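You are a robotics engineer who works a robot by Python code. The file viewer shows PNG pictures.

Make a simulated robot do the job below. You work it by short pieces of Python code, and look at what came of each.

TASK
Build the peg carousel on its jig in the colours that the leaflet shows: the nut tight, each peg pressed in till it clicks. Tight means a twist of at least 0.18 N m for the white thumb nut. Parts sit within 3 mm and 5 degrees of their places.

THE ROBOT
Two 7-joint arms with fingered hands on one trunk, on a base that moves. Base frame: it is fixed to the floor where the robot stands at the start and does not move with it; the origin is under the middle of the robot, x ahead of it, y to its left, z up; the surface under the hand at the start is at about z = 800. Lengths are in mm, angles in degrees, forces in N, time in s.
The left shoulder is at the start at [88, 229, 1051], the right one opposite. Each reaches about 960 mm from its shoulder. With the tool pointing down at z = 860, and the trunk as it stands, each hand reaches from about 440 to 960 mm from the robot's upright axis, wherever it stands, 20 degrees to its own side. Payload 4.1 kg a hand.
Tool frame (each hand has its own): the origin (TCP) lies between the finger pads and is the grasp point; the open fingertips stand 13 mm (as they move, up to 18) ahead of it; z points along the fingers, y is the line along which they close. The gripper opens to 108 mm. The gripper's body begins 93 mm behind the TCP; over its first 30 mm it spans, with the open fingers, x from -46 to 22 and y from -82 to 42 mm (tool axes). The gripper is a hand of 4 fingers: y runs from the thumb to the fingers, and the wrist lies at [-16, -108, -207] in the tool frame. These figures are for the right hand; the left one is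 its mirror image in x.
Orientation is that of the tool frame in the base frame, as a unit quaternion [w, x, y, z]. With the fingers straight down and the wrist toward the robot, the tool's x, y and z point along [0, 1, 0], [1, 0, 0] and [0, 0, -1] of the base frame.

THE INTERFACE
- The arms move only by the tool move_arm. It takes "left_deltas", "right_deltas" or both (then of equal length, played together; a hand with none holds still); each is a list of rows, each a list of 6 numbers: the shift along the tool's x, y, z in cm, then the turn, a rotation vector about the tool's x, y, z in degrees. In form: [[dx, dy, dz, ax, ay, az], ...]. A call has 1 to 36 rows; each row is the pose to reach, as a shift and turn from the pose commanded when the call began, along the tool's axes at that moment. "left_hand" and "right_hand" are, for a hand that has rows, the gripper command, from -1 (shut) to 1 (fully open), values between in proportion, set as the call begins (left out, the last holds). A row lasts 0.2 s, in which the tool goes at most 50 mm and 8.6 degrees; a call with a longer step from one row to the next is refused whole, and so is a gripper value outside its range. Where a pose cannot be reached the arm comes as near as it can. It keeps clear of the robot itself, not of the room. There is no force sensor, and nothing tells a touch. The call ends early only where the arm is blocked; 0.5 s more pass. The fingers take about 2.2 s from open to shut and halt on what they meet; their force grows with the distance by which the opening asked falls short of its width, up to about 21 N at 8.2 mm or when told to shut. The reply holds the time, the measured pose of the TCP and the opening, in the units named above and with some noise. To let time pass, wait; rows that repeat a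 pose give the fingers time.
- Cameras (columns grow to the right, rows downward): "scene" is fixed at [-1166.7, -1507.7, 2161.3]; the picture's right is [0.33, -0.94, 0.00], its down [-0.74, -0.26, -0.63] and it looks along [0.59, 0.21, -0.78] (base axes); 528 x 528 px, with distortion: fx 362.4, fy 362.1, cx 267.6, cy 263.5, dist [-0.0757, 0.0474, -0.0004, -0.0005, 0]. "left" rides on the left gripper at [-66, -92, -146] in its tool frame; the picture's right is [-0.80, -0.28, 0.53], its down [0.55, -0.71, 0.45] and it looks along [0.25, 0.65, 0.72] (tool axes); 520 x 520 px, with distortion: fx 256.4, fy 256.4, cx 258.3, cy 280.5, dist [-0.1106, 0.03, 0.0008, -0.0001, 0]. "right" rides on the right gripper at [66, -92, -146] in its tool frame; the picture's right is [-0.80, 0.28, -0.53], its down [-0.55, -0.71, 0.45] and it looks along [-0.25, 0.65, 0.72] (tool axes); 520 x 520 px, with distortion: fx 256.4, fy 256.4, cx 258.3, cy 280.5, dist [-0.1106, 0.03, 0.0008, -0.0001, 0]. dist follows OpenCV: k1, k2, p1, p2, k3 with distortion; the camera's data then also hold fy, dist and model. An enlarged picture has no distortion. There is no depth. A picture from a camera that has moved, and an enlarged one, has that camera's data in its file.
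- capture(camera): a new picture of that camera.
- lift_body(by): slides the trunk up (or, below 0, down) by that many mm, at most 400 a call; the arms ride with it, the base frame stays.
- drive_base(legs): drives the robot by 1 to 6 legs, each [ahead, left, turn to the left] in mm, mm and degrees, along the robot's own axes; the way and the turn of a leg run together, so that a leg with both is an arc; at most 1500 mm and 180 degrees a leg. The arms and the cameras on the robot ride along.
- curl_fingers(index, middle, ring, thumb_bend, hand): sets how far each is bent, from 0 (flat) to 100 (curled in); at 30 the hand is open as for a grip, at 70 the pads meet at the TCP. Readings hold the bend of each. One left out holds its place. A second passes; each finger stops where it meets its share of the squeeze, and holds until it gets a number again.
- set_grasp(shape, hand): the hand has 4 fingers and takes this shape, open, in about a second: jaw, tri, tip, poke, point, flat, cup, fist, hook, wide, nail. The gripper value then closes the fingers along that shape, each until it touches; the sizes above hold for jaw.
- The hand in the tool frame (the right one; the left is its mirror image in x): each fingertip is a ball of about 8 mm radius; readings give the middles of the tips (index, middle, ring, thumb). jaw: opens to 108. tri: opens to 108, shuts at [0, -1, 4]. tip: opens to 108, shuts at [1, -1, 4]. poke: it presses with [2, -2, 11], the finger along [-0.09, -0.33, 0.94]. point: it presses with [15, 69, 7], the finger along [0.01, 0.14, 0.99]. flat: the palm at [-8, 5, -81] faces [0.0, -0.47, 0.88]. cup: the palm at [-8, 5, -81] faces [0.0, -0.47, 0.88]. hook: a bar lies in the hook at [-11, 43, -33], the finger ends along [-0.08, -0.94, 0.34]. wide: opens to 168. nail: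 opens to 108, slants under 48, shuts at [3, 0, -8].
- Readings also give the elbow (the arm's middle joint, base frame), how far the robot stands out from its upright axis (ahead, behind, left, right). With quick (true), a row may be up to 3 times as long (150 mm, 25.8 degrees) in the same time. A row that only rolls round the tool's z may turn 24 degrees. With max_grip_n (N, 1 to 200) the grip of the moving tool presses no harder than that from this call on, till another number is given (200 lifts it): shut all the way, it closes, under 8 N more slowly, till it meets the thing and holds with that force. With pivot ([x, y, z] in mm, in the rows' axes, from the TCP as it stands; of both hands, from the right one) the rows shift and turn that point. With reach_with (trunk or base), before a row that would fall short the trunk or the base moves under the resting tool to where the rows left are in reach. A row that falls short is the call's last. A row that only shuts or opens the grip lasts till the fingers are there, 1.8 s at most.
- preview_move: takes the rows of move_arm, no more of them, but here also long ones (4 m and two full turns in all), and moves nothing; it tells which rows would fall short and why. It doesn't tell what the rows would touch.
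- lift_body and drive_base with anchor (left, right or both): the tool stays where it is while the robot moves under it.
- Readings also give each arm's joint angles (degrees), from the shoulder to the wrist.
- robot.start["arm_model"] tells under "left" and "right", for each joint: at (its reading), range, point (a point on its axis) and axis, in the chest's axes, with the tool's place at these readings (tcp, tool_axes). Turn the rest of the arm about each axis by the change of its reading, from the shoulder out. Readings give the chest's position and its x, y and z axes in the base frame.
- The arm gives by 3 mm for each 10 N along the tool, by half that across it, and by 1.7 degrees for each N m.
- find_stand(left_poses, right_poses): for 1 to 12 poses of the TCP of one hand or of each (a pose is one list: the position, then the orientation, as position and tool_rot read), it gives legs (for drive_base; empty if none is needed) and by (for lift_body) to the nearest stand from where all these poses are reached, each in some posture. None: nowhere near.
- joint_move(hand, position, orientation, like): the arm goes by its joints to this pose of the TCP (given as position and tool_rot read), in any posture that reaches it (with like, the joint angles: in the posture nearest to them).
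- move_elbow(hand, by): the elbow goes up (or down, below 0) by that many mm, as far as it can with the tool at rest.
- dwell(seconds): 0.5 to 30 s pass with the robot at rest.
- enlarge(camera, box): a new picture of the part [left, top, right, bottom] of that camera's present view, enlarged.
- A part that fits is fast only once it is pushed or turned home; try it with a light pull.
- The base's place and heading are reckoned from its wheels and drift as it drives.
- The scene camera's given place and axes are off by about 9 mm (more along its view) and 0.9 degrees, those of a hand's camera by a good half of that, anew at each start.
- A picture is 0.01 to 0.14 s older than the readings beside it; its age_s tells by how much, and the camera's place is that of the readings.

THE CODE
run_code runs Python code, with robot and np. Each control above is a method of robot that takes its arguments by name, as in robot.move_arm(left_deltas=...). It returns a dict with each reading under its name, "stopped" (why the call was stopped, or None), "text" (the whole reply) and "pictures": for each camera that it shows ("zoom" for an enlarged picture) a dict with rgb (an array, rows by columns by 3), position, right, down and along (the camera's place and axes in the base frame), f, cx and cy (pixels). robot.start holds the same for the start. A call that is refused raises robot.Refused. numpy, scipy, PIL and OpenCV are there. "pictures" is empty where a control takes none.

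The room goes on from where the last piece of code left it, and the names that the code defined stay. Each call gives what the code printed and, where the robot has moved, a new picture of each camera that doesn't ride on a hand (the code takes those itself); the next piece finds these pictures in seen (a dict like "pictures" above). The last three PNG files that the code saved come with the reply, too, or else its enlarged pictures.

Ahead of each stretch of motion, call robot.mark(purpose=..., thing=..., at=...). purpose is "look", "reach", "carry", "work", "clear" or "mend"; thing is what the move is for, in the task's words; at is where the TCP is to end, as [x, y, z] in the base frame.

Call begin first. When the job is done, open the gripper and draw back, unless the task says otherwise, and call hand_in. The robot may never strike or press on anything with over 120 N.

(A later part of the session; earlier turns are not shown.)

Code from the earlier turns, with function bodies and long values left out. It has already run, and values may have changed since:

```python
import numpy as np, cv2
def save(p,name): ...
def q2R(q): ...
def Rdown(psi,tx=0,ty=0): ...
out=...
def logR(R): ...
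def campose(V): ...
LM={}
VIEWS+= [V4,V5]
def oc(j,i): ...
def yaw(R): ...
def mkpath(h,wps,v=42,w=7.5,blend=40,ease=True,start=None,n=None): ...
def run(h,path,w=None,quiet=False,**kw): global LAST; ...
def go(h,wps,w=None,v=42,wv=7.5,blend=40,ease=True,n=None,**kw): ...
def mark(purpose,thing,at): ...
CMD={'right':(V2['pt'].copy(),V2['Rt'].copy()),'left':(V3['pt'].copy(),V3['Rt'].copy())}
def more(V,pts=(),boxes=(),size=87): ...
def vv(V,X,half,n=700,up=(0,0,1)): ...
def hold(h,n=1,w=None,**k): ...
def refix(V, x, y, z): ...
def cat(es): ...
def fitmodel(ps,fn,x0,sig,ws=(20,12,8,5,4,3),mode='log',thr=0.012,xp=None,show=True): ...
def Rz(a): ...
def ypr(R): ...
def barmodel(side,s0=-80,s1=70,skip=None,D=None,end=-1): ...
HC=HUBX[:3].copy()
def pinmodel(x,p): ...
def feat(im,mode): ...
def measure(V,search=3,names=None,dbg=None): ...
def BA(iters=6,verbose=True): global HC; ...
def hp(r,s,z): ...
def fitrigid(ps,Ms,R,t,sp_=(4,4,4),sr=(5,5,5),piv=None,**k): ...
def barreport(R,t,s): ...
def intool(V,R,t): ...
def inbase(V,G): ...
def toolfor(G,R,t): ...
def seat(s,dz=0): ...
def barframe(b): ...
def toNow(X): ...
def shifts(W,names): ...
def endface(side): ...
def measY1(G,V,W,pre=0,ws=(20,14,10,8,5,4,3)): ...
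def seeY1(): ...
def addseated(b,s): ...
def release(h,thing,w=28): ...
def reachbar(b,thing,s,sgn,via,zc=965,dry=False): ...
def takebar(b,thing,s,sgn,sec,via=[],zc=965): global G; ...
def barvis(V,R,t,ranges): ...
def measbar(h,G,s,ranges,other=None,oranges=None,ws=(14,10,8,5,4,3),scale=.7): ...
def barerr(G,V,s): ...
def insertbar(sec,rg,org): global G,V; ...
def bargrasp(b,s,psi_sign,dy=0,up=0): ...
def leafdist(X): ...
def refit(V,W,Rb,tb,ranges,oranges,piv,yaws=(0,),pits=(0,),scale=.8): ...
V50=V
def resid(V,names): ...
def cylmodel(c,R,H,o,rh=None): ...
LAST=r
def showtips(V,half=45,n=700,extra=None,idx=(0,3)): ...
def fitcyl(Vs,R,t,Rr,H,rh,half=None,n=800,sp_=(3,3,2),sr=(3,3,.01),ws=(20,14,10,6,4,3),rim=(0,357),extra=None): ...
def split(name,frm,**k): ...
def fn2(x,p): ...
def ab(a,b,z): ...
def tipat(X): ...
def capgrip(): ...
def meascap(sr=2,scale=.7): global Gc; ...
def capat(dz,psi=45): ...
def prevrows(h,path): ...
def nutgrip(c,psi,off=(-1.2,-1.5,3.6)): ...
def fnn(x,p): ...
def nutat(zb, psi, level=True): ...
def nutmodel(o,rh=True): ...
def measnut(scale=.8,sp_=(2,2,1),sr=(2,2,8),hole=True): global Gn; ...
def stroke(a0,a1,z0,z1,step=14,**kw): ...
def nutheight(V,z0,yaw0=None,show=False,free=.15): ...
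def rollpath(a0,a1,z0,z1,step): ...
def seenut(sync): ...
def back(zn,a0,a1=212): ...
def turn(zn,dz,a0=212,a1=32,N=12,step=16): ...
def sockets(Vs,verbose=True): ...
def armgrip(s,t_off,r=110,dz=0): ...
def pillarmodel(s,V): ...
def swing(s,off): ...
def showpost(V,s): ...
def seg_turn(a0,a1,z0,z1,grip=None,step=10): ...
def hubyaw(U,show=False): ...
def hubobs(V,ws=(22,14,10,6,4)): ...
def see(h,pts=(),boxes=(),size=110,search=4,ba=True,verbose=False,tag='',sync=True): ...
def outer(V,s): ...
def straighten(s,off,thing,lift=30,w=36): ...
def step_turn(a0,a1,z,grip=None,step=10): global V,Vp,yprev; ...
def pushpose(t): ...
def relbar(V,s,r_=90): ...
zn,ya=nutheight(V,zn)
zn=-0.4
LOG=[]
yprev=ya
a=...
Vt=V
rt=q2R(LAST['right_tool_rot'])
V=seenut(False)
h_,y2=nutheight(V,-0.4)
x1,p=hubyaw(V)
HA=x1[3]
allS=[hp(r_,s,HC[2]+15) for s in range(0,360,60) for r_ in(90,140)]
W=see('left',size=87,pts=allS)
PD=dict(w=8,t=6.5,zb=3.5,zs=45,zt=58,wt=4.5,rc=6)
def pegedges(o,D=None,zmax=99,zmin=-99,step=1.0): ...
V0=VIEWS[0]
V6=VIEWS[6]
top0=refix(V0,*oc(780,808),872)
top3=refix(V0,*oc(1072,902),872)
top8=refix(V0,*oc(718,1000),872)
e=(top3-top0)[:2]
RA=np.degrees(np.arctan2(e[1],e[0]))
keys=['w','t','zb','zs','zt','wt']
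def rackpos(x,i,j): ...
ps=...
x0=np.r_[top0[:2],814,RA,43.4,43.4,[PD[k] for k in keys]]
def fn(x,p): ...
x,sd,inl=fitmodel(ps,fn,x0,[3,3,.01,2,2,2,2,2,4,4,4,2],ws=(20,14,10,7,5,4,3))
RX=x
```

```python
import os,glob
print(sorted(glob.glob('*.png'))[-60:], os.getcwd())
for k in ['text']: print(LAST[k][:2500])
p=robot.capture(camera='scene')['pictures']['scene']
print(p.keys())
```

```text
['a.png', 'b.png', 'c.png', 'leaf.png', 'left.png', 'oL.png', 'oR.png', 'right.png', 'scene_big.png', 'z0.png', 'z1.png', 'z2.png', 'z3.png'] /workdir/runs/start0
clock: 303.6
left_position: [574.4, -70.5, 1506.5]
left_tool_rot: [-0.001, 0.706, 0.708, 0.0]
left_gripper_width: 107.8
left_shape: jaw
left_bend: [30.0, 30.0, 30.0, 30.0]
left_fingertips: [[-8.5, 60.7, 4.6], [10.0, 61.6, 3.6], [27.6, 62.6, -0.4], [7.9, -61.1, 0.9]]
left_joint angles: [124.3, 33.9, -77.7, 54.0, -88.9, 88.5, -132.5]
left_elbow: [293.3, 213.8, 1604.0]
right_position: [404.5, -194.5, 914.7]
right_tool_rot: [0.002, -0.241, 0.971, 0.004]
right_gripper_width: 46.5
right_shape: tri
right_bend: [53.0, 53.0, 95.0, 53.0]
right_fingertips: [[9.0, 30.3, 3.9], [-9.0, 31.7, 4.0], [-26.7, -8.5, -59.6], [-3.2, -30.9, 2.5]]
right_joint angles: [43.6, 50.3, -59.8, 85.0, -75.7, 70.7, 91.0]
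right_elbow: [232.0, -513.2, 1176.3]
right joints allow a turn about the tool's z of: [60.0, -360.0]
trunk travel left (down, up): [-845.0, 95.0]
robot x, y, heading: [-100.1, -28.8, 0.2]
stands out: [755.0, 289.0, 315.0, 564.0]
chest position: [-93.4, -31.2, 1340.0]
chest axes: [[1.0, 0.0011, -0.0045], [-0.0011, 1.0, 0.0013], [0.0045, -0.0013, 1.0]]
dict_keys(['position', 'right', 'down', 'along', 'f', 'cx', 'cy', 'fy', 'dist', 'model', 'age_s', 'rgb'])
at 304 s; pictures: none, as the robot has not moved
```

View /workdir/runs/start0/leaf.png

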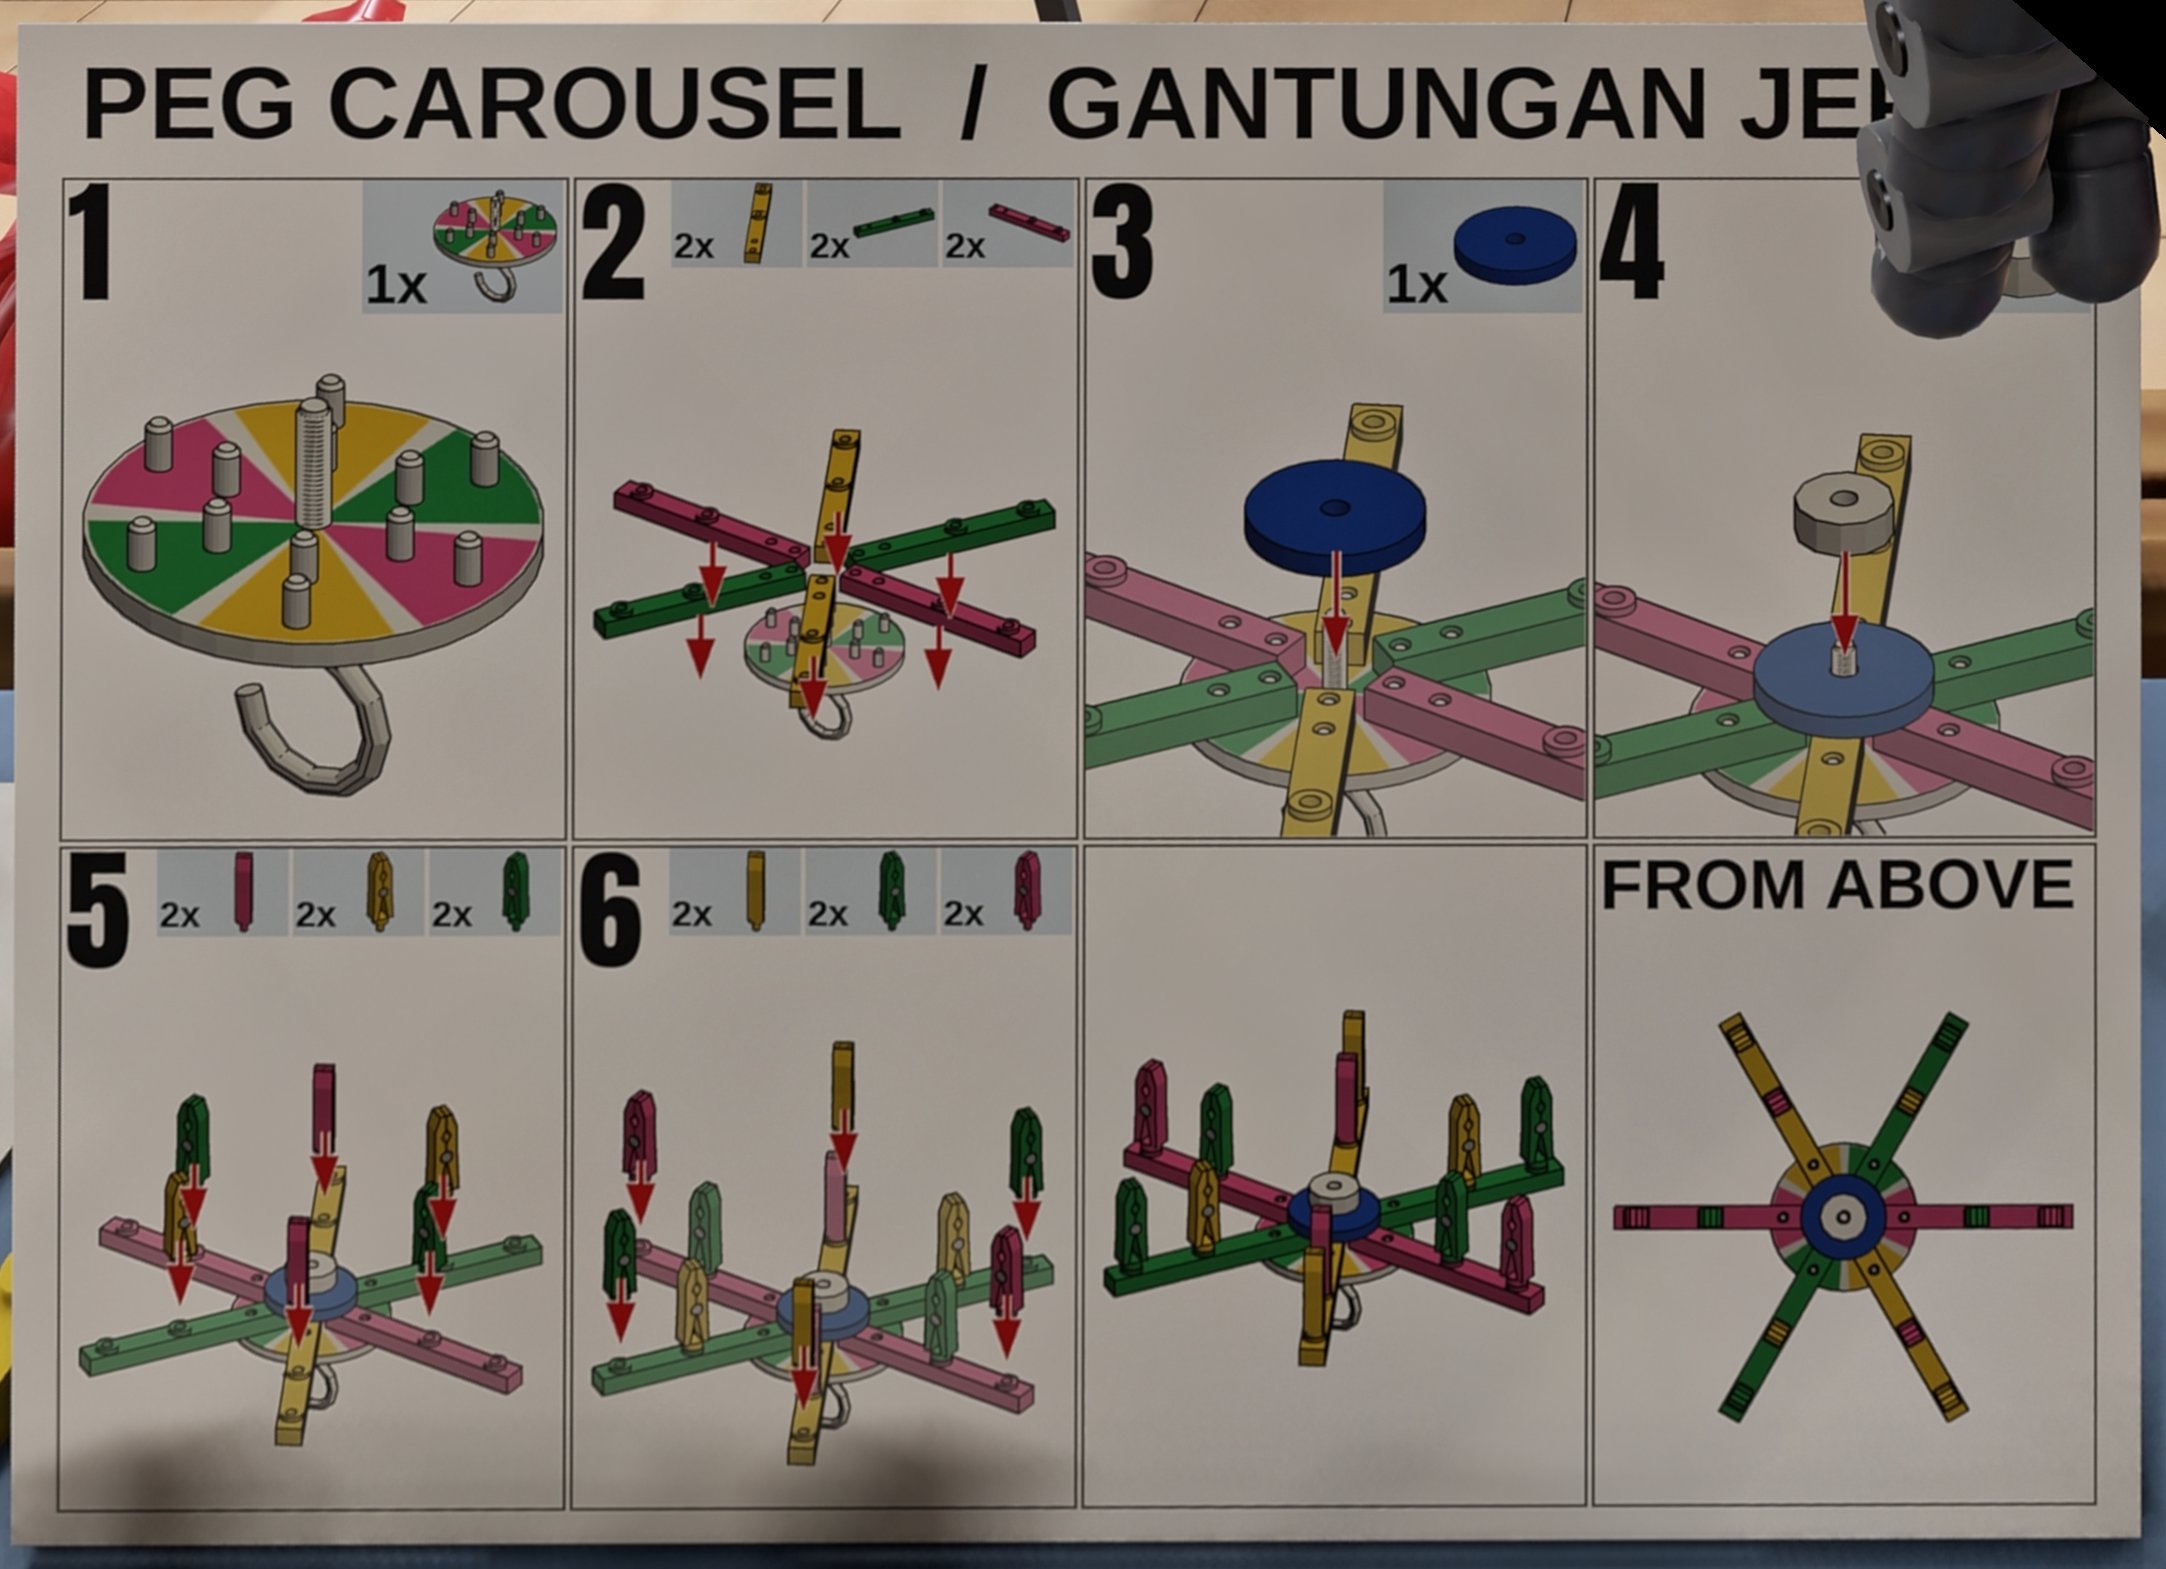

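```python
ps=robot.capture(camera='scene')['pictures']['scene']
from PIL import Image
Image.fromarray(ps['rgb']).resize((1056,1056),Image.BICUBIC).save('a.png')
pr=robot.capture(camera='right')['pictures']['right']
Image.fromarray(pr['rgb']).resize((1040,1040),Image.BICUBIC).save('b.png')
for i in range(3):
    print([rackpos(RX,i,j).round(1).tolist() for j in range(4)])
for s in range(0,360,60):print(s,hp(90,s,896.65).round(1),hp(140,s,896.65).round(1))
print([(k,L.get('t0'),L.get('t1'),L['X'].round(0).tolist()) for k,L in LM.items() if L.get('t1',1e9)>131])
```

```text
[[248.6, -491.7, 814.0], [234.9, -533.4, 814.0], [221.2, -575.2, 814.0], [207.5, -617.0, 814.0]]
[[206.8, -477.9, 814.0], [193.0, -519.7, 814.0], [179.3, -561.4, 814.0], [165.6, -603.2, 814.0]]
[[164.9, -464.2, 814.0], [151.2, -505.9, 814.0], [137.5, -547.7, 814.0], [123.7, -589.5, 814.0]]
0 [ 493.  -177.9  896.6] [ 541.9 -167.7  896.6]
60 [ 433.  -110.9  896.6] [448.6 -63.4 896.6]
120 [ 344.9 -129.3  896.6] [311.5 -92.  896.6]
180 [ 316.8 -214.8  896.6] [ 267.8 -225.   896.6]
240 [ 376.8 -281.9  896.6] [ 361.1 -329.3  896.6]
300 [ 464.9 -263.4  896.6] [ 498.2 -300.7  896.6]
[('h1', None, None, [413.0, -634.0, 822.0]), ('h2', None, None, [310.0, -600.0, 822.0]), ('lf0', None, None, [732.0, -218.0, 1030.0]), ('lf1', None, None, [700.0, -315.0, 1030.0]), ('lf2', None, None, [668.0, -410.0, 1030.0]), ('lf3', None, None, [636.0, -506.0, 1030.0]), ('lf4', None, None, [669.0, -197.0, 916.0]), ('lf5', None, None, [637.0, -294.0, 916.0]), ('lf6', None, None, [610.0, -387.0, 922.0]), ('lf7', None, None, [572.0, -495.0, 919.0]), ('lf8', None, None, [691.0, -250.0, 981.0]), ('lf9', None, None, [652.0, -345.0, 968.0]), ('lf10', None, None, [614.0, -437.0, 956.0]), ('lf11', None, None, [582.0, -533.0, 956.0]), ('lf12',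 None, None, [618.0, -226.0, 847.0]), ('lf13', None, None, [586.0, -321.0, 847.0]), ('lf14', None, None, [562.0, -419.0, 861.0]), ('lf15', None, None, [530.0, -516.0, 861.0]), ('lf16', None, None, [737.0, -242.0, 1052.0]), ('lf17', None, None, [694.0, -373.0, 1052.0]), ('lf18', None, None, [656.0, -486.0, 1052.0]), ('lf19', None, None, [626.0, -189.0, 841.0]), ('lf20', None, None, [601.0, -260.0, 837.0]), ('lf21', None, None, [566.0, -356.0, 833.0]), ('lf22', None, None, [545.0, -451.0, 850.0]), ('lf23', None, None, [520.0, -491.0, 831.0]), ('lf24', None, None, [507.0, -530.0, 831.0]), ('lf25', None, None, [551.0, -556.0, 918.0]), ('lf26', None, None, [594.0, -285.0, 840.0]), ('lf27', None, None, [571.0, -383.0, 855.0]), ('hub', 48, None, [405.0, -196.0, 882.0])]
at 304 s; pictures: a.png, b.png
```

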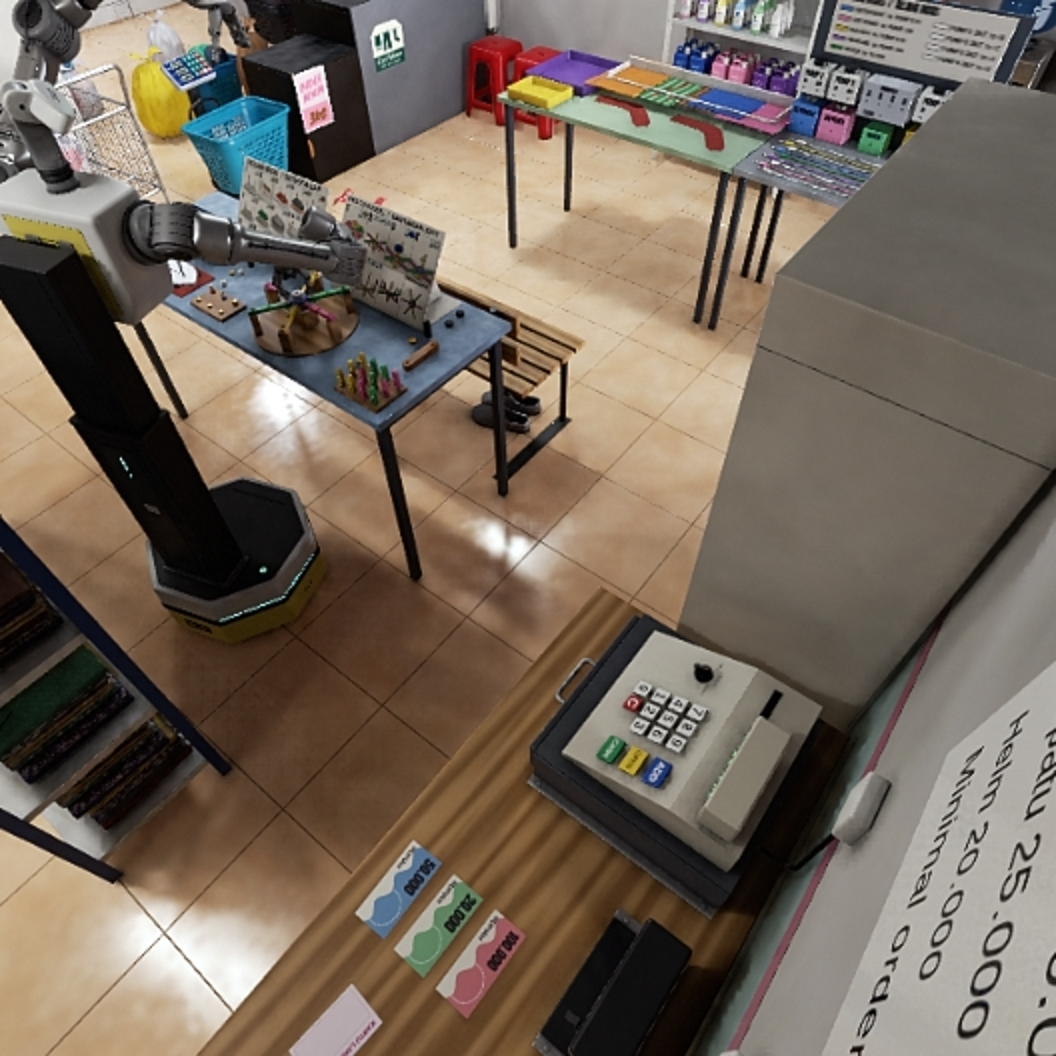

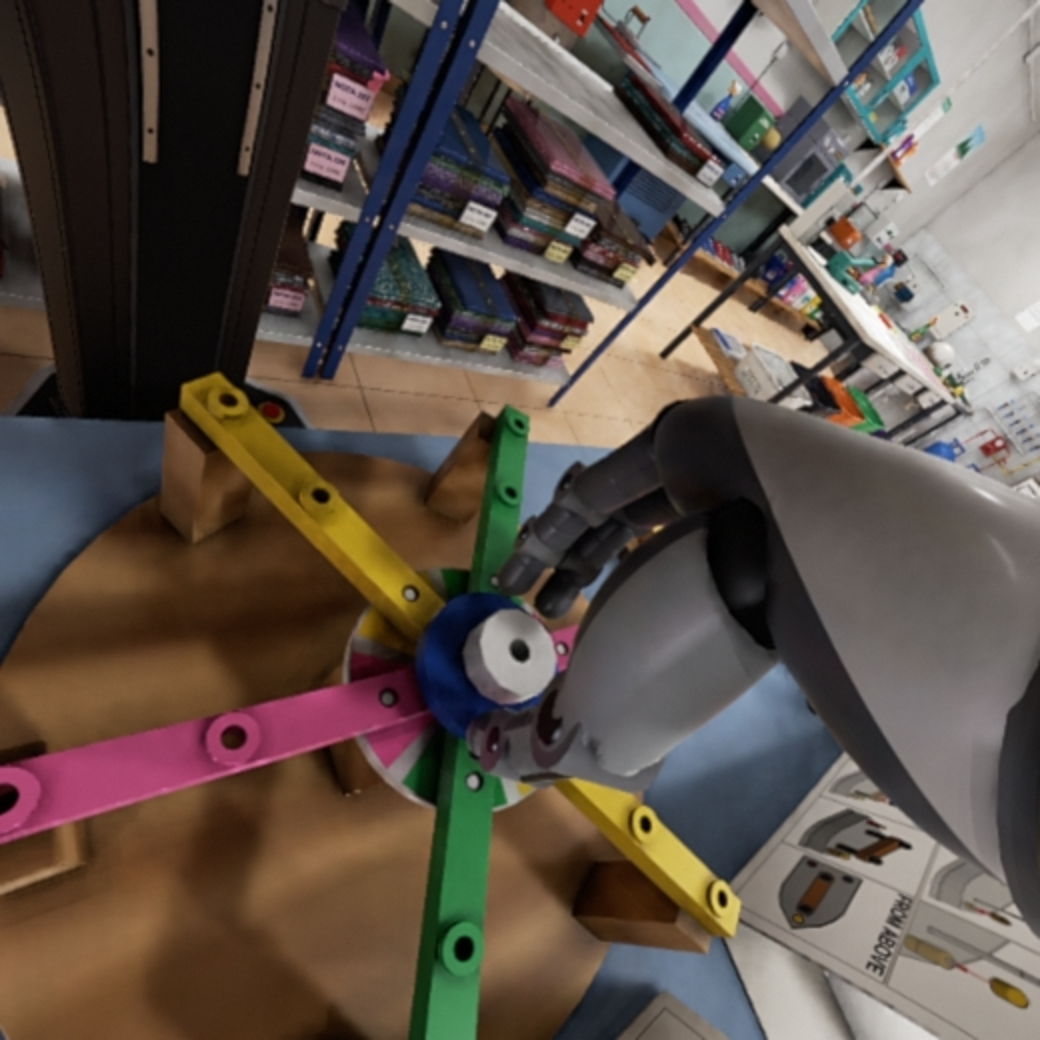

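```python
PD=dict(w=7.51,t=5.95,zb=4.58,zs=49.72,zt=59.98,wt=4.04,rc=6)
PLAN=[('pink',(0,3),90,0),('green',(0,2),90,60),('yellow',(0,0),90,120),('pink',(1,3),90,180),('green',(0,1),90,240),('yellow',(1,0),90,300),
      ('yellow',(2,0),140,0),('pink',(1,1),140,60),('green',(1,2),140,120),('yellow',(2,1),140,180),('pink',(2,2),140,240),('green',(2,3),140,300)]
def psiof(s): return 161.8+((HA+s+90-161.8+90)%180-90)
h='right'
for c,ij,r,s in PLAN:
    P=rackpos(RX,*ij);S=hp(r,s,0)
    path=[(np.r_[CMD[h][0][:2],980],CMD[h][1]),(np.r_[P[:2],900],Rdown(161.8)),(np.r_[P[:2],864],Rdown(161.8)),(np.r_[P[:2],950],Rdown(161.8)),(np.r_[S[:2],1030],Rdown(psiof(s))),(np.r_[S[:2],940],Rdown(psiof(s)))]
    print(c,ij,r,s,round(psiof(s),1),prevrows(h,path)[:600].replace('\n',' | '))
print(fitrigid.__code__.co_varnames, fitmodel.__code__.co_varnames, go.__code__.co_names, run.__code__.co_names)
```

```text
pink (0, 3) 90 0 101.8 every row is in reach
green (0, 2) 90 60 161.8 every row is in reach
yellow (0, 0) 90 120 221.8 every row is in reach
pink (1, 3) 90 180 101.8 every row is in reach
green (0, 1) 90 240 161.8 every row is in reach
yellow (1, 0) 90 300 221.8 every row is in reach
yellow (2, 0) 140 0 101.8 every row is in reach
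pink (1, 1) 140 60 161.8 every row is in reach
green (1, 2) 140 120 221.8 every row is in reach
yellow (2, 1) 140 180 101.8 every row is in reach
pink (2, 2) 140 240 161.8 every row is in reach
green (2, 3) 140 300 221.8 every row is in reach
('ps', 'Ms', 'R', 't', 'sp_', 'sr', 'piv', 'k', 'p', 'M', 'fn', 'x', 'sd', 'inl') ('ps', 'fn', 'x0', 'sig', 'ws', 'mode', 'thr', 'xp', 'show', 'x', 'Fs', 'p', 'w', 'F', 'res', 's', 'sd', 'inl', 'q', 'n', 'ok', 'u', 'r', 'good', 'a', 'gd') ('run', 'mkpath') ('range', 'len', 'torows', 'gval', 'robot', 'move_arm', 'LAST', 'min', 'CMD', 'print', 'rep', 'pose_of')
at 304 s; pictures: scene
```

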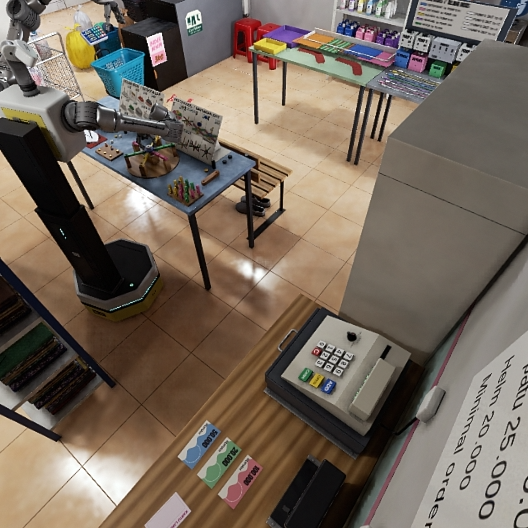

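```python
h='right'
p0=CMD[h][0].copy()
mark('clear','white thumb nut',p0+[0,0,55])
r=go(h,[(p0+[0,0,55],CMD[h][1])],v=30)
P=rackpos(RX,0,3)
mark('reach','pink peg',np.r_[P[:2],864])
r=robot.set_grasp(shape='tip',hand='right');LAST.update(r)
V=see(h,pts=[hp(r_,s,896.65) for s in range(0,360,60) for r_ in(90,140)],sync=False)
sockets([V]);print(hubyaw(V))
print(LAST['right_fingertips'],LAST['right_joint angles'])
save(V['full'],'a.png')
```

```text
5,  60],
        [ 44, 115,  61],
        ...,
        [ 98,  99, 101],
        [ 88,  89,  91],
        [ 82,  83,  84]],

       [[ 44, 116,  61],
        [ 44, 116,  61],
        [ 43, 115,  61],
        ...,
        [101, 101, 104],
        [ 93,  93,  96],
        [ 85,  84,  87]],

       ...,

       [[ 41,  19,   5],
        [ 41,  18,   5],
        [ 41,  18,   5],
        ...,
        [105,  74,  48],
        [105,  75,  48],
        [105,  76,  49]],

       [[ 41,  19,   5],
        [ 40,  18,   4],
        [ 41,  19,   6],
        ...,
        [104,  74,  47],
        [105,  76,  48],
        [105,  76,  49]],

       [[ 42,  20,   5],
        [ 41,  18,   5],
        [ 40,  18,   5],
        ...,
        [106,  75,  49],
        [106,  76,  49],
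        [105,  76,  49]]], shape=(740, 740, 3), dtype=uint8), 'blk': array([[False, False, False, ..., False, False, False],
       [False, False, False, ..., False, False, False],
       [False, False, False, ..., False, False, False],
       ...,
       [False, False, False, ..., False, False, False],
       [False, False, False, ..., False, False, False],
       [False, False, False, ..., False, False, False]], shape=(740, 740)), 'good': array([ True,  True,  True,  True,  True,  True,  True,  True,  True,  True, False, False, False, False,  True,  True,  True,  True,  True,  True, False,
       False, False, False, False,  True,  True,  True,  True,  True, False, False, False, False,  True, False, False,  True,  True,  True, False, False,
       False, False, False, False,  True,  True,  True,  True, False,  True,  True,  True,  True,  True,  True,  True,  True,  True,  True, False, False,
       False, False, False, False, False, False, False,  True,  True,  True,  True,  True,  True,  True,  True,  True,  True,  True,  True,  True,  True,
        True,  True,  True,  True,  True,  True,  True,  True,  True,  True,  True,  True,  True,  True,  True,  True,  True,  True,  True,  True,  True,
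        True,  True,  True,  True,  True,  True,  True,  True,  True,  True,  True,  True,  True,  True,  True]), 'E': (array([[562.33, 393.15],
       [571.47, 394.35],
       [580.63, 395.37],
       [589.81, 396.22],
       [598.97, 397.36],
       [608.15, 398.43],
       [617.35, 399.32],
       [626.52, 400.49],
       [635.72, 401.52],
       [644.95, 402.35],
       [502.69, 253.88],
       [508.94, 248.87],
       [514.04, 242.6 ],
       [522.92, 240.68],
       [526.55, 232.82],
       [531.89, 226.95],
       [537.8 , 221.76],
       [543.69, 216.6 ],
       [549.52, 211.42],
       [555.37, 206.29],
       [480.88, 237.64],
       [485.09, 230.99],
       [492.14, 226.81],
       [494.25, 218.46],
       [503.02, 215.81],
       [506.68, 208.86],
       [511.67, 203.07],
       [516.63, 197.31],
       [521.68, 191.65],
       [526.37, 185.74],
       [323.42, 211.55],
       [319.33, 205.05],
       [320.74, 197.  ],
       [320.5 , 189.47],
       [315.89, 183.22],
       [312.89, 176.55],
       [308.89, 170.2 ],
       [310.38, 162.31],
       [308.26, 155.5 ],
       [306.24, 148.69],
       [300.26, 217.94],
       [294.36, 212.42],
       [292.46, 205.07],
       [292.57, 196.83],
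       [282.58, 193.33],
       [284.49, 184.32],
       [280.37, 178.16],
       [276.75, 171.8 ],
       [273.85, 165.15],
       [270.9 , 158.55],
       [186.84, 325.47],
       [178.52, 322.6 ],
       [170.01, 320.57],
       [161.6 , 318.19],
       [153.1 , 316.24],
       [144.69, 313.98],
       [136.28, 311.76],
       [127.77, 309.95],
       [119.4 , 307.69],
       [111.11, 305.13],
       [180.28, 347.59],
       [171.58, 344.87],
       [162.63, 344.41],
       [153.74, 343.51],
       [144.84, 342.67],
       [135.96, 341.73],
       [127.11, 340.6 ],
       [118.26, 339.56],
       [109.43, 338.35],
       [100.56, 337.58],
       [227.45, 496.51],
       [220.2 , 502.45],
       [213.12, 508.66],
       [206.07, 514.95],
       [198.87, 521.13],
       [191.81, 527.51],
       [184.44, 533.6 ],
       [177.16, 539.85],
       [169.86, 546.14],
       [162.59, 552.51],
       [247.1 , 513.1 ],
       [241.42, 520.52],
       [235.42, 527.73],
       [229.19, 534.78],
       [223.04, 541.97],
       [217.07, 549.36],
       [210.81, 556.57],
       [204.66, 563.92],
       [198.31, 571.15],
       [192.2 , 578.65],
       [420.79, 546.75],
       [423.45, 555.55],
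       [425.99, 564.45],
       [428.28, 573.46],
       [430.87, 582.44],
       [433.44, 591.48],
       [436.14, 600.54],
       [438.84, 609.65],
       [441.51, 618.82],
       [443.77, 628.16],
       [448.87, 537.71],
       [452.84, 546.05],
       [456.76, 554.47],
       [460.48, 563.04],
       [464.5 , 571.52],
       [468.46, 580.08],
       [472.36, 588.73],
       [476.32, 597.39],
       [480.47, 606.03],
       [484.51, 614.78],
       [558.42, 416.95],
       [567.39, 419.47],
       [576.47, 421.62],
       [585.5 , 423.97],
       [594.53, 426.44],
       [603.74, 428.2 ],
       [612.76, 430.79],
       [621.92, 432.86],
       [631.06, 435.07],
       [640.15, 437.55]]), array([[-0.11,  0.99],
       [-0.11,  0.99],
       [-0.11,  0.99],
       [-0.11,  0.99],
       [-0.11,  0.99],
       [-0.11,  0.99],
       [-0.11,  0.99],
       [-0.11,  0.99],
       [-0.11,  0.99],
       [-0.11,  0.99],
       [ 0.66,  0.75],
       [ 0.66,  0.75],
       [ 0.66,  0.75],
       [ 0.66,  0.75],
       [ 0.66,  0.75],
       [ 0.66,  0.75],
       [ 0.66,  0.75],
       [ 0.66,  0.75],
       [ 0.66,  0.75],
       [ 0.66,  0.75],
       [ 0.76,  0.65],
       [ 0.76,  0.65],
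       [ 0.76,  0.65],
       [ 0.76,  0.65],
       [ 0.76,  0.65],
       [ 0.76,  0.65],
       [ 0.76,  0.65],
       [ 0.76,  0.65],
       [ 0.76,  0.65],
       [ 0.76,  0.65],
       [ 0.96, -0.28],
       [ 0.96, -0.28],
       [ 0.96, -0.28],
       [ 0.96, -0.28],
       [ 0.96, -0.28],
       [ 0.96, -0.28],
       [ 0.96, -0.28],
       [ 0.96, -0.28],
       [ 0.96, -0.28],
       [ 0.96, -0.28],
       [ 0.91, -0.42],
       [ 0.91, -0.42],
       [ 0.91, -0.42],
       [ 0.91, -0.42],
       [ 0.91, -0.42],
       [ 0.91, -0.42],
       [ 0.91, -0.42],
       [ 0.91, -0.42],
       [ 0.91, -0.42],
       [ 0.91, -0.42],
       [ 0.24, -0.97],
       [ 0.24, -0.97],
       [ 0.24, -0.97],
       [ 0.24, -0.97],
       [ 0.24, -0.97],
       [ 0.24, -0.97],
       [ 0.24, -0.97],
       [ 0.24, -0.97],
       [ 0.24, -0.97],
       [ 0.24, -0.97],
       [ 0.11, -0.99],
       [ 0.11, -0.99],
       [ 0.11, -0.99],
       [ 0.11, -0.99],
       [ 0.11, -0.99],
       [ 0.11, -0.99],
       [ 0.11, -0.99],
       [ 0.11, -0.99],
       [ 0.11, -0.99],
       [ 0.11, -0.99],
       [-0.66, -0.75],
       [-0.66, -0.75],
       [-0.66, -0.75],
       [-0.66, -0.75],
       [-0.66, -0.75],
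       [-0.66, -0.75],
       [-0.66, -0.75],
       [-0.66, -0.75],
       [-0.66, -0.75],
       [-0.66, -0.75],
       [-0.76, -0.65],
       [-0.76, -0.65],
       [-0.76, -0.65],
       [-0.76, -0.65],
       [-0.76, -0.65],
       [-0.76, -0.65],
       [-0.76, -0.65],
       [-0.76, -0.65],
       [-0.76, -0.65],
       [-0.76, -0.65],
       [-0.96,  0.28],
       [-0.96,  0.28],
       [-0.96,  0.28],
       [-0.96,  0.28],
       [-0.96,  0.28],
       [-0.96,  0.28],
       [-0.96,  0.28],
       [-0.96,  0.28],
       [-0.96,  0.28],
       [-0.96,  0.28],
       [-0.91,  0.42],
       [-0.91,  0.42],
       [-0.91,  0.42],
       [-0.91,  0.42],
       [-0.91,  0.42],
       [-0.91,  0.42],
       [-0.91,  0.42],
       [-0.91,  0.42],
       [-0.91,  0.42],
       [-0.91,  0.42],
       [-0.24,  0.97],
       [-0.24,  0.97],
       [-0.24,  0.97],
       [-0.24,  0.97],
       [-0.24,  0.97],
       [-0.24,  0.97],
       [-0.24,  0.97],
       [-0.24,  0.97],
       [-0.24,  0.97],
       [-0.24,  0.97]]))})
[[-0.5, 60.8, 3.5], [-10.0, -4.1, -46.3], [-26.9, -6.5, -59.9], [-7.2, -60.0, 1.5]] [46.6, 53.4, -58.2, 90.2, -73.6, 73.1, 95.9]
at 306 s; pictures: scene, a.png
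```

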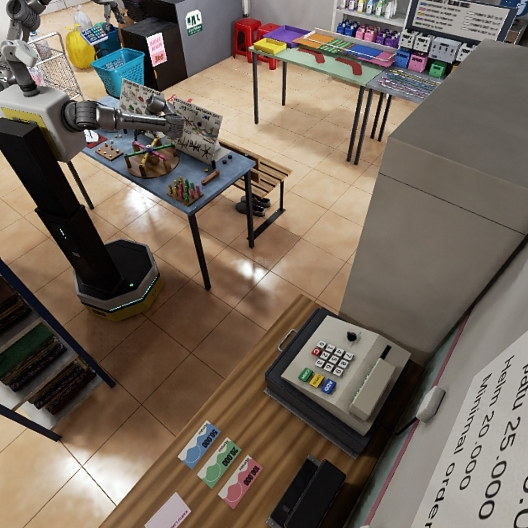

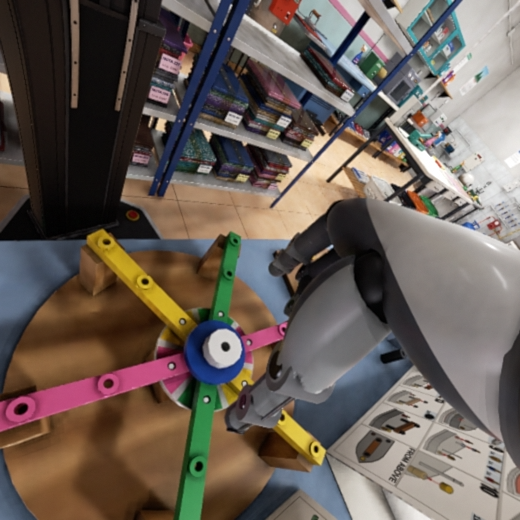

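```python
_=sockets([V]);print(V['pt'],CMD[h][0],V.get('hubyaw'))
P=rackpos(RX,0,3)
mark('reach','pink peg',np.r_[P[:2],864])
p0=CMD[h][0].copy()
path=mkpath(h,[(np.r_[p0[:2]*.25+P[:2]*.75,955],Rdown(152)),(np.r_[P[:2],896],Rdown(161.8))],v=46,blend=60)
print(len(path),prevrows(h,path))
r=run(h,path,w=26)
rk=[rackpos(RX,i,j)+[0,0,z] for i in range(3) for j in range(4) for z in(0,30,60)]
V=see(h,pts=rk,sync=False)
print(LAST['right_fingertips'],LAST['right_joint angles'],LAST['right_elbow'])
save(V['full'],'a.png')
p=vv(V,P+[0,0,40],70,900);save(p,'b.png')
```

```text
Y2 90 [(132, [0.12, -0.69])]
Y2 140 [(132, [0.18, -0.71])]
P1 90 [(132, [0.37, 0.93])]
P1 140 []
G2 90 [(132, [0.07, -0.88])]
G2 140 [(132, [0.3, -1.45])]
Y1 90 [(132, [0.43, 0.46])]
Y1 140 [(132, [0.56, 1.15])]
P2 90 [(132, [-0.23, -0.54])]
P2 140 [(132, [-0.14, -0.79])]
G1 90 [(132, [-0.2, 1.05])]
G1 140 []
[ 403.57 -194.8   970.61] [ 403.74 -195.25  970.69] 11.768095736184897
12 every row is in reach
right t=309.0 stop=None p=[ 206.6 -616.6  893.2] err=[-0.85  0.36 -2.8 ] rot_err=[ 0.23 -0.12 -0.03] w=25.9 q=[19, 87, -59, 80, -76, 86, 10] tips=[0.4, 20.4, 3.5],[-1.1, -21.9, 2.7] chz=1339.4
view 133 right n=1 med=0.005 sd=[0.3  0.42 0.64] tcp=[ 205.03 -616.67  894.35] yaw=161.83 vs_cmd=[-2.43  0.29 -1.65] [0.3  0.07 0.03] hubyaw=0.00
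[[0.4, 20.4, 3.5], [-9.4, -4.3, -51.6], [-26.9, -6.5, -59.9], [-1.1, -21.9, 2.7]] [19.1, 86.9, -58.6, 79.9, -75.9, 86.0, 10.1] [44.7, -646.3, 1309.7]
at 309 s; pictures: scene, a.png, b.png
```

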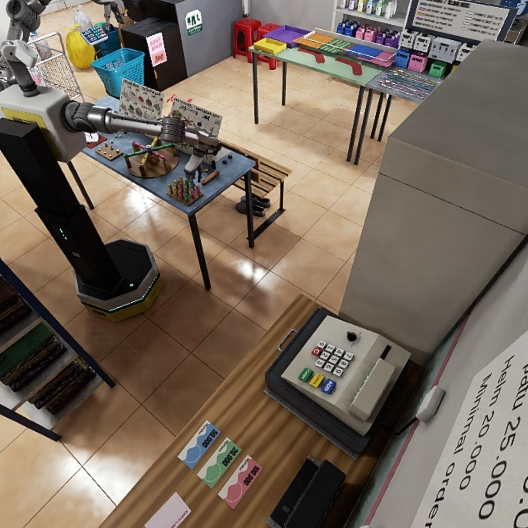

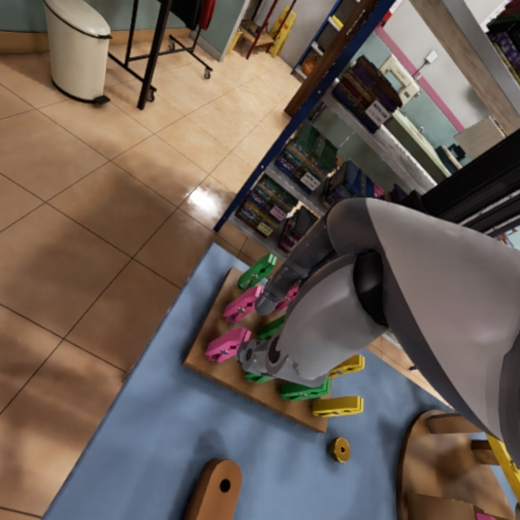

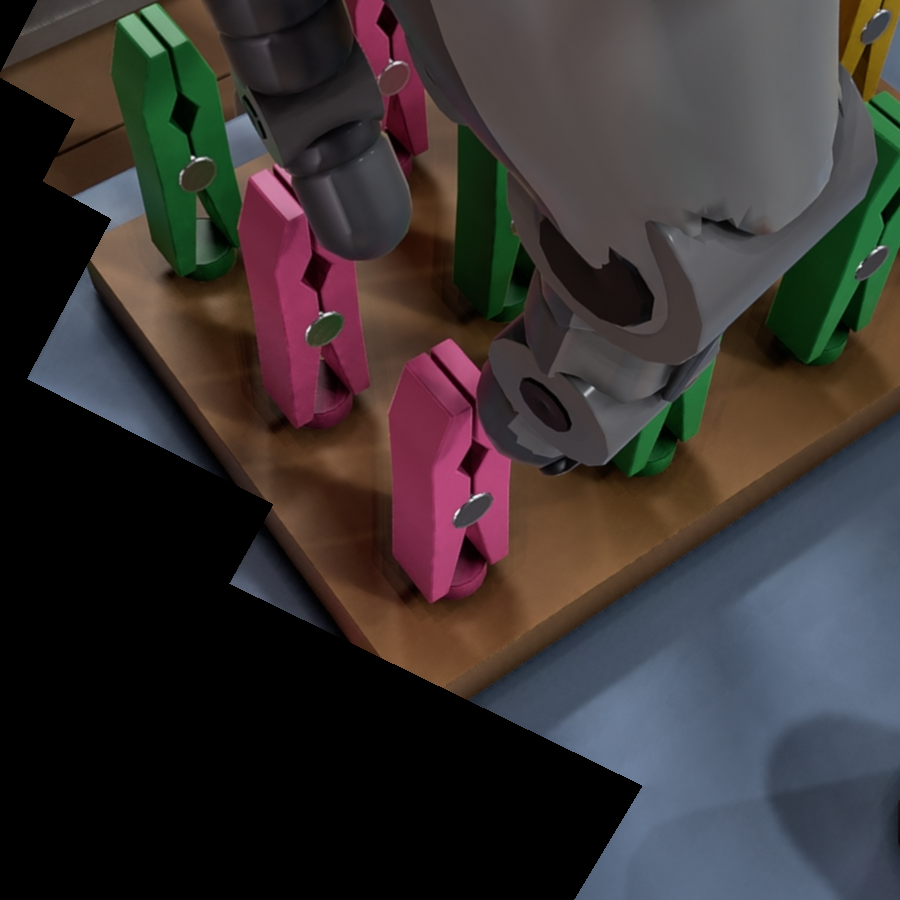

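```python
Rp=Rz(RX[3]) # peg frame: x wide
o=campose(V)[0] if isinstance(campose(V),tuple) else None
print(type(campose(V)),o)
def pegM(V,R,t,D=None):
    o=campose(V)[0];return pegedges(R.T@(o-t),D)
p=vv(V,P+[0,0,30],45,700)
out=fitrigid([p],[pegM(V,Rp,P)],Rp,P,sp_=(3,3,1),sr=(2,2,4))
print([type(a) for a in out]);print([a if np.size(a)<12 else np.shape(a) for a in out])
save(p,'b.png')
```

```text
<class 'tuple'> [[-0.01  0.85 -0.53]
 [ 0.84  0.3   0.45]
 [ 0.54 -0.44 -0.72]]
Traceback (most recent call last):
  File "code114", line 7, in <module>
    out=fitrigid([p],[pegM(V,Rp,P)],Rp,P,sp_=(3,3,1),sr=(2,2,4))
                      ~~~~^^^^^^^^
  File "code114", line 5, in pegM
    o=campose(V)[0];return pegedges(R.T@(o-t),D)
                           ~~~~~~~~^^^^^^^^^^^^^
  File "code107", line 14, in pegedges
    if fx[sx] or fy[sy]:es.append(sg([sx*w,sy*t,zb],[sx*w,sy*t,zs],36))
       ~~^^^^
ValueError: The truth value of an array with more than one element is ambiguous. Use a.any() or a.all()
at 309 s; pictures: none, as the robot has not moved
```

```python
def pegM(V,R,t,D=None):
    o=campose(V)[1];return pegedges(R.T@(o-t),D)
print(campose(V)[1])
p=vv(V,P+[0,0,30],45,700)
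out=fitrigid([p],[pegM(V,Rp,P)],Rp,P,sp_=(3,3,1),sr=(2,2,4))
print([type(a) for a in out]);print([a if np.size(a)<12 else np.shape(a) for a in out])
save(p,'b.png');print(p.keys())
```

```text
[ 275.23 -708.12 1037.  ]
[<class 'numpy.ndarray'>, <class 'numpy.ndarray'>, <class 'numpy.ndarray'>, <class 'numpy.ndarray'>, <class 'list'>]
[array([[-0.31,  0.95,  0.  ],
       [-0.95, -0.31,  0.02],
       [ 0.02,  0.01,  1.  ]]), array([ 207.49, -617.82,  813.49]), array([-0.08,  0.06, -0.46,  0.39, -1.35,  0.41]), array([0.25, 0.38, 0.72, 0.28, 0.16, 0.47]), [np.float64(0.69)]]
dict_keys(['rgb', 'position', 'right', 'down', 'along', 'f', 'cx', 'cy', 'M', 'raw', 'blk', 'good', 'E'])
at 309 s; pictures: b.png
```

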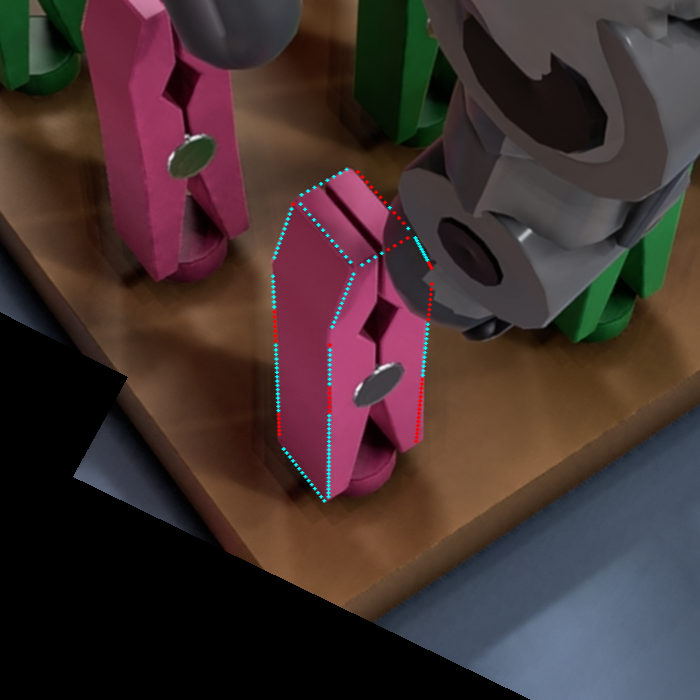

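```python
ims=[]
for ij in[(0,3),(0,0),(0,1),(1,3)]:
    Q=rackpos(RX,*ij);p=vv(V,Q+[0,0,28],30,800);ims.append(p['rgb'])
Image.fromarray(np.vstack([np.hstack(ims[:2]),np.hstack(ims[2:])])).save('b.png')
```

```text
at 309 s; pictures: b.png
```

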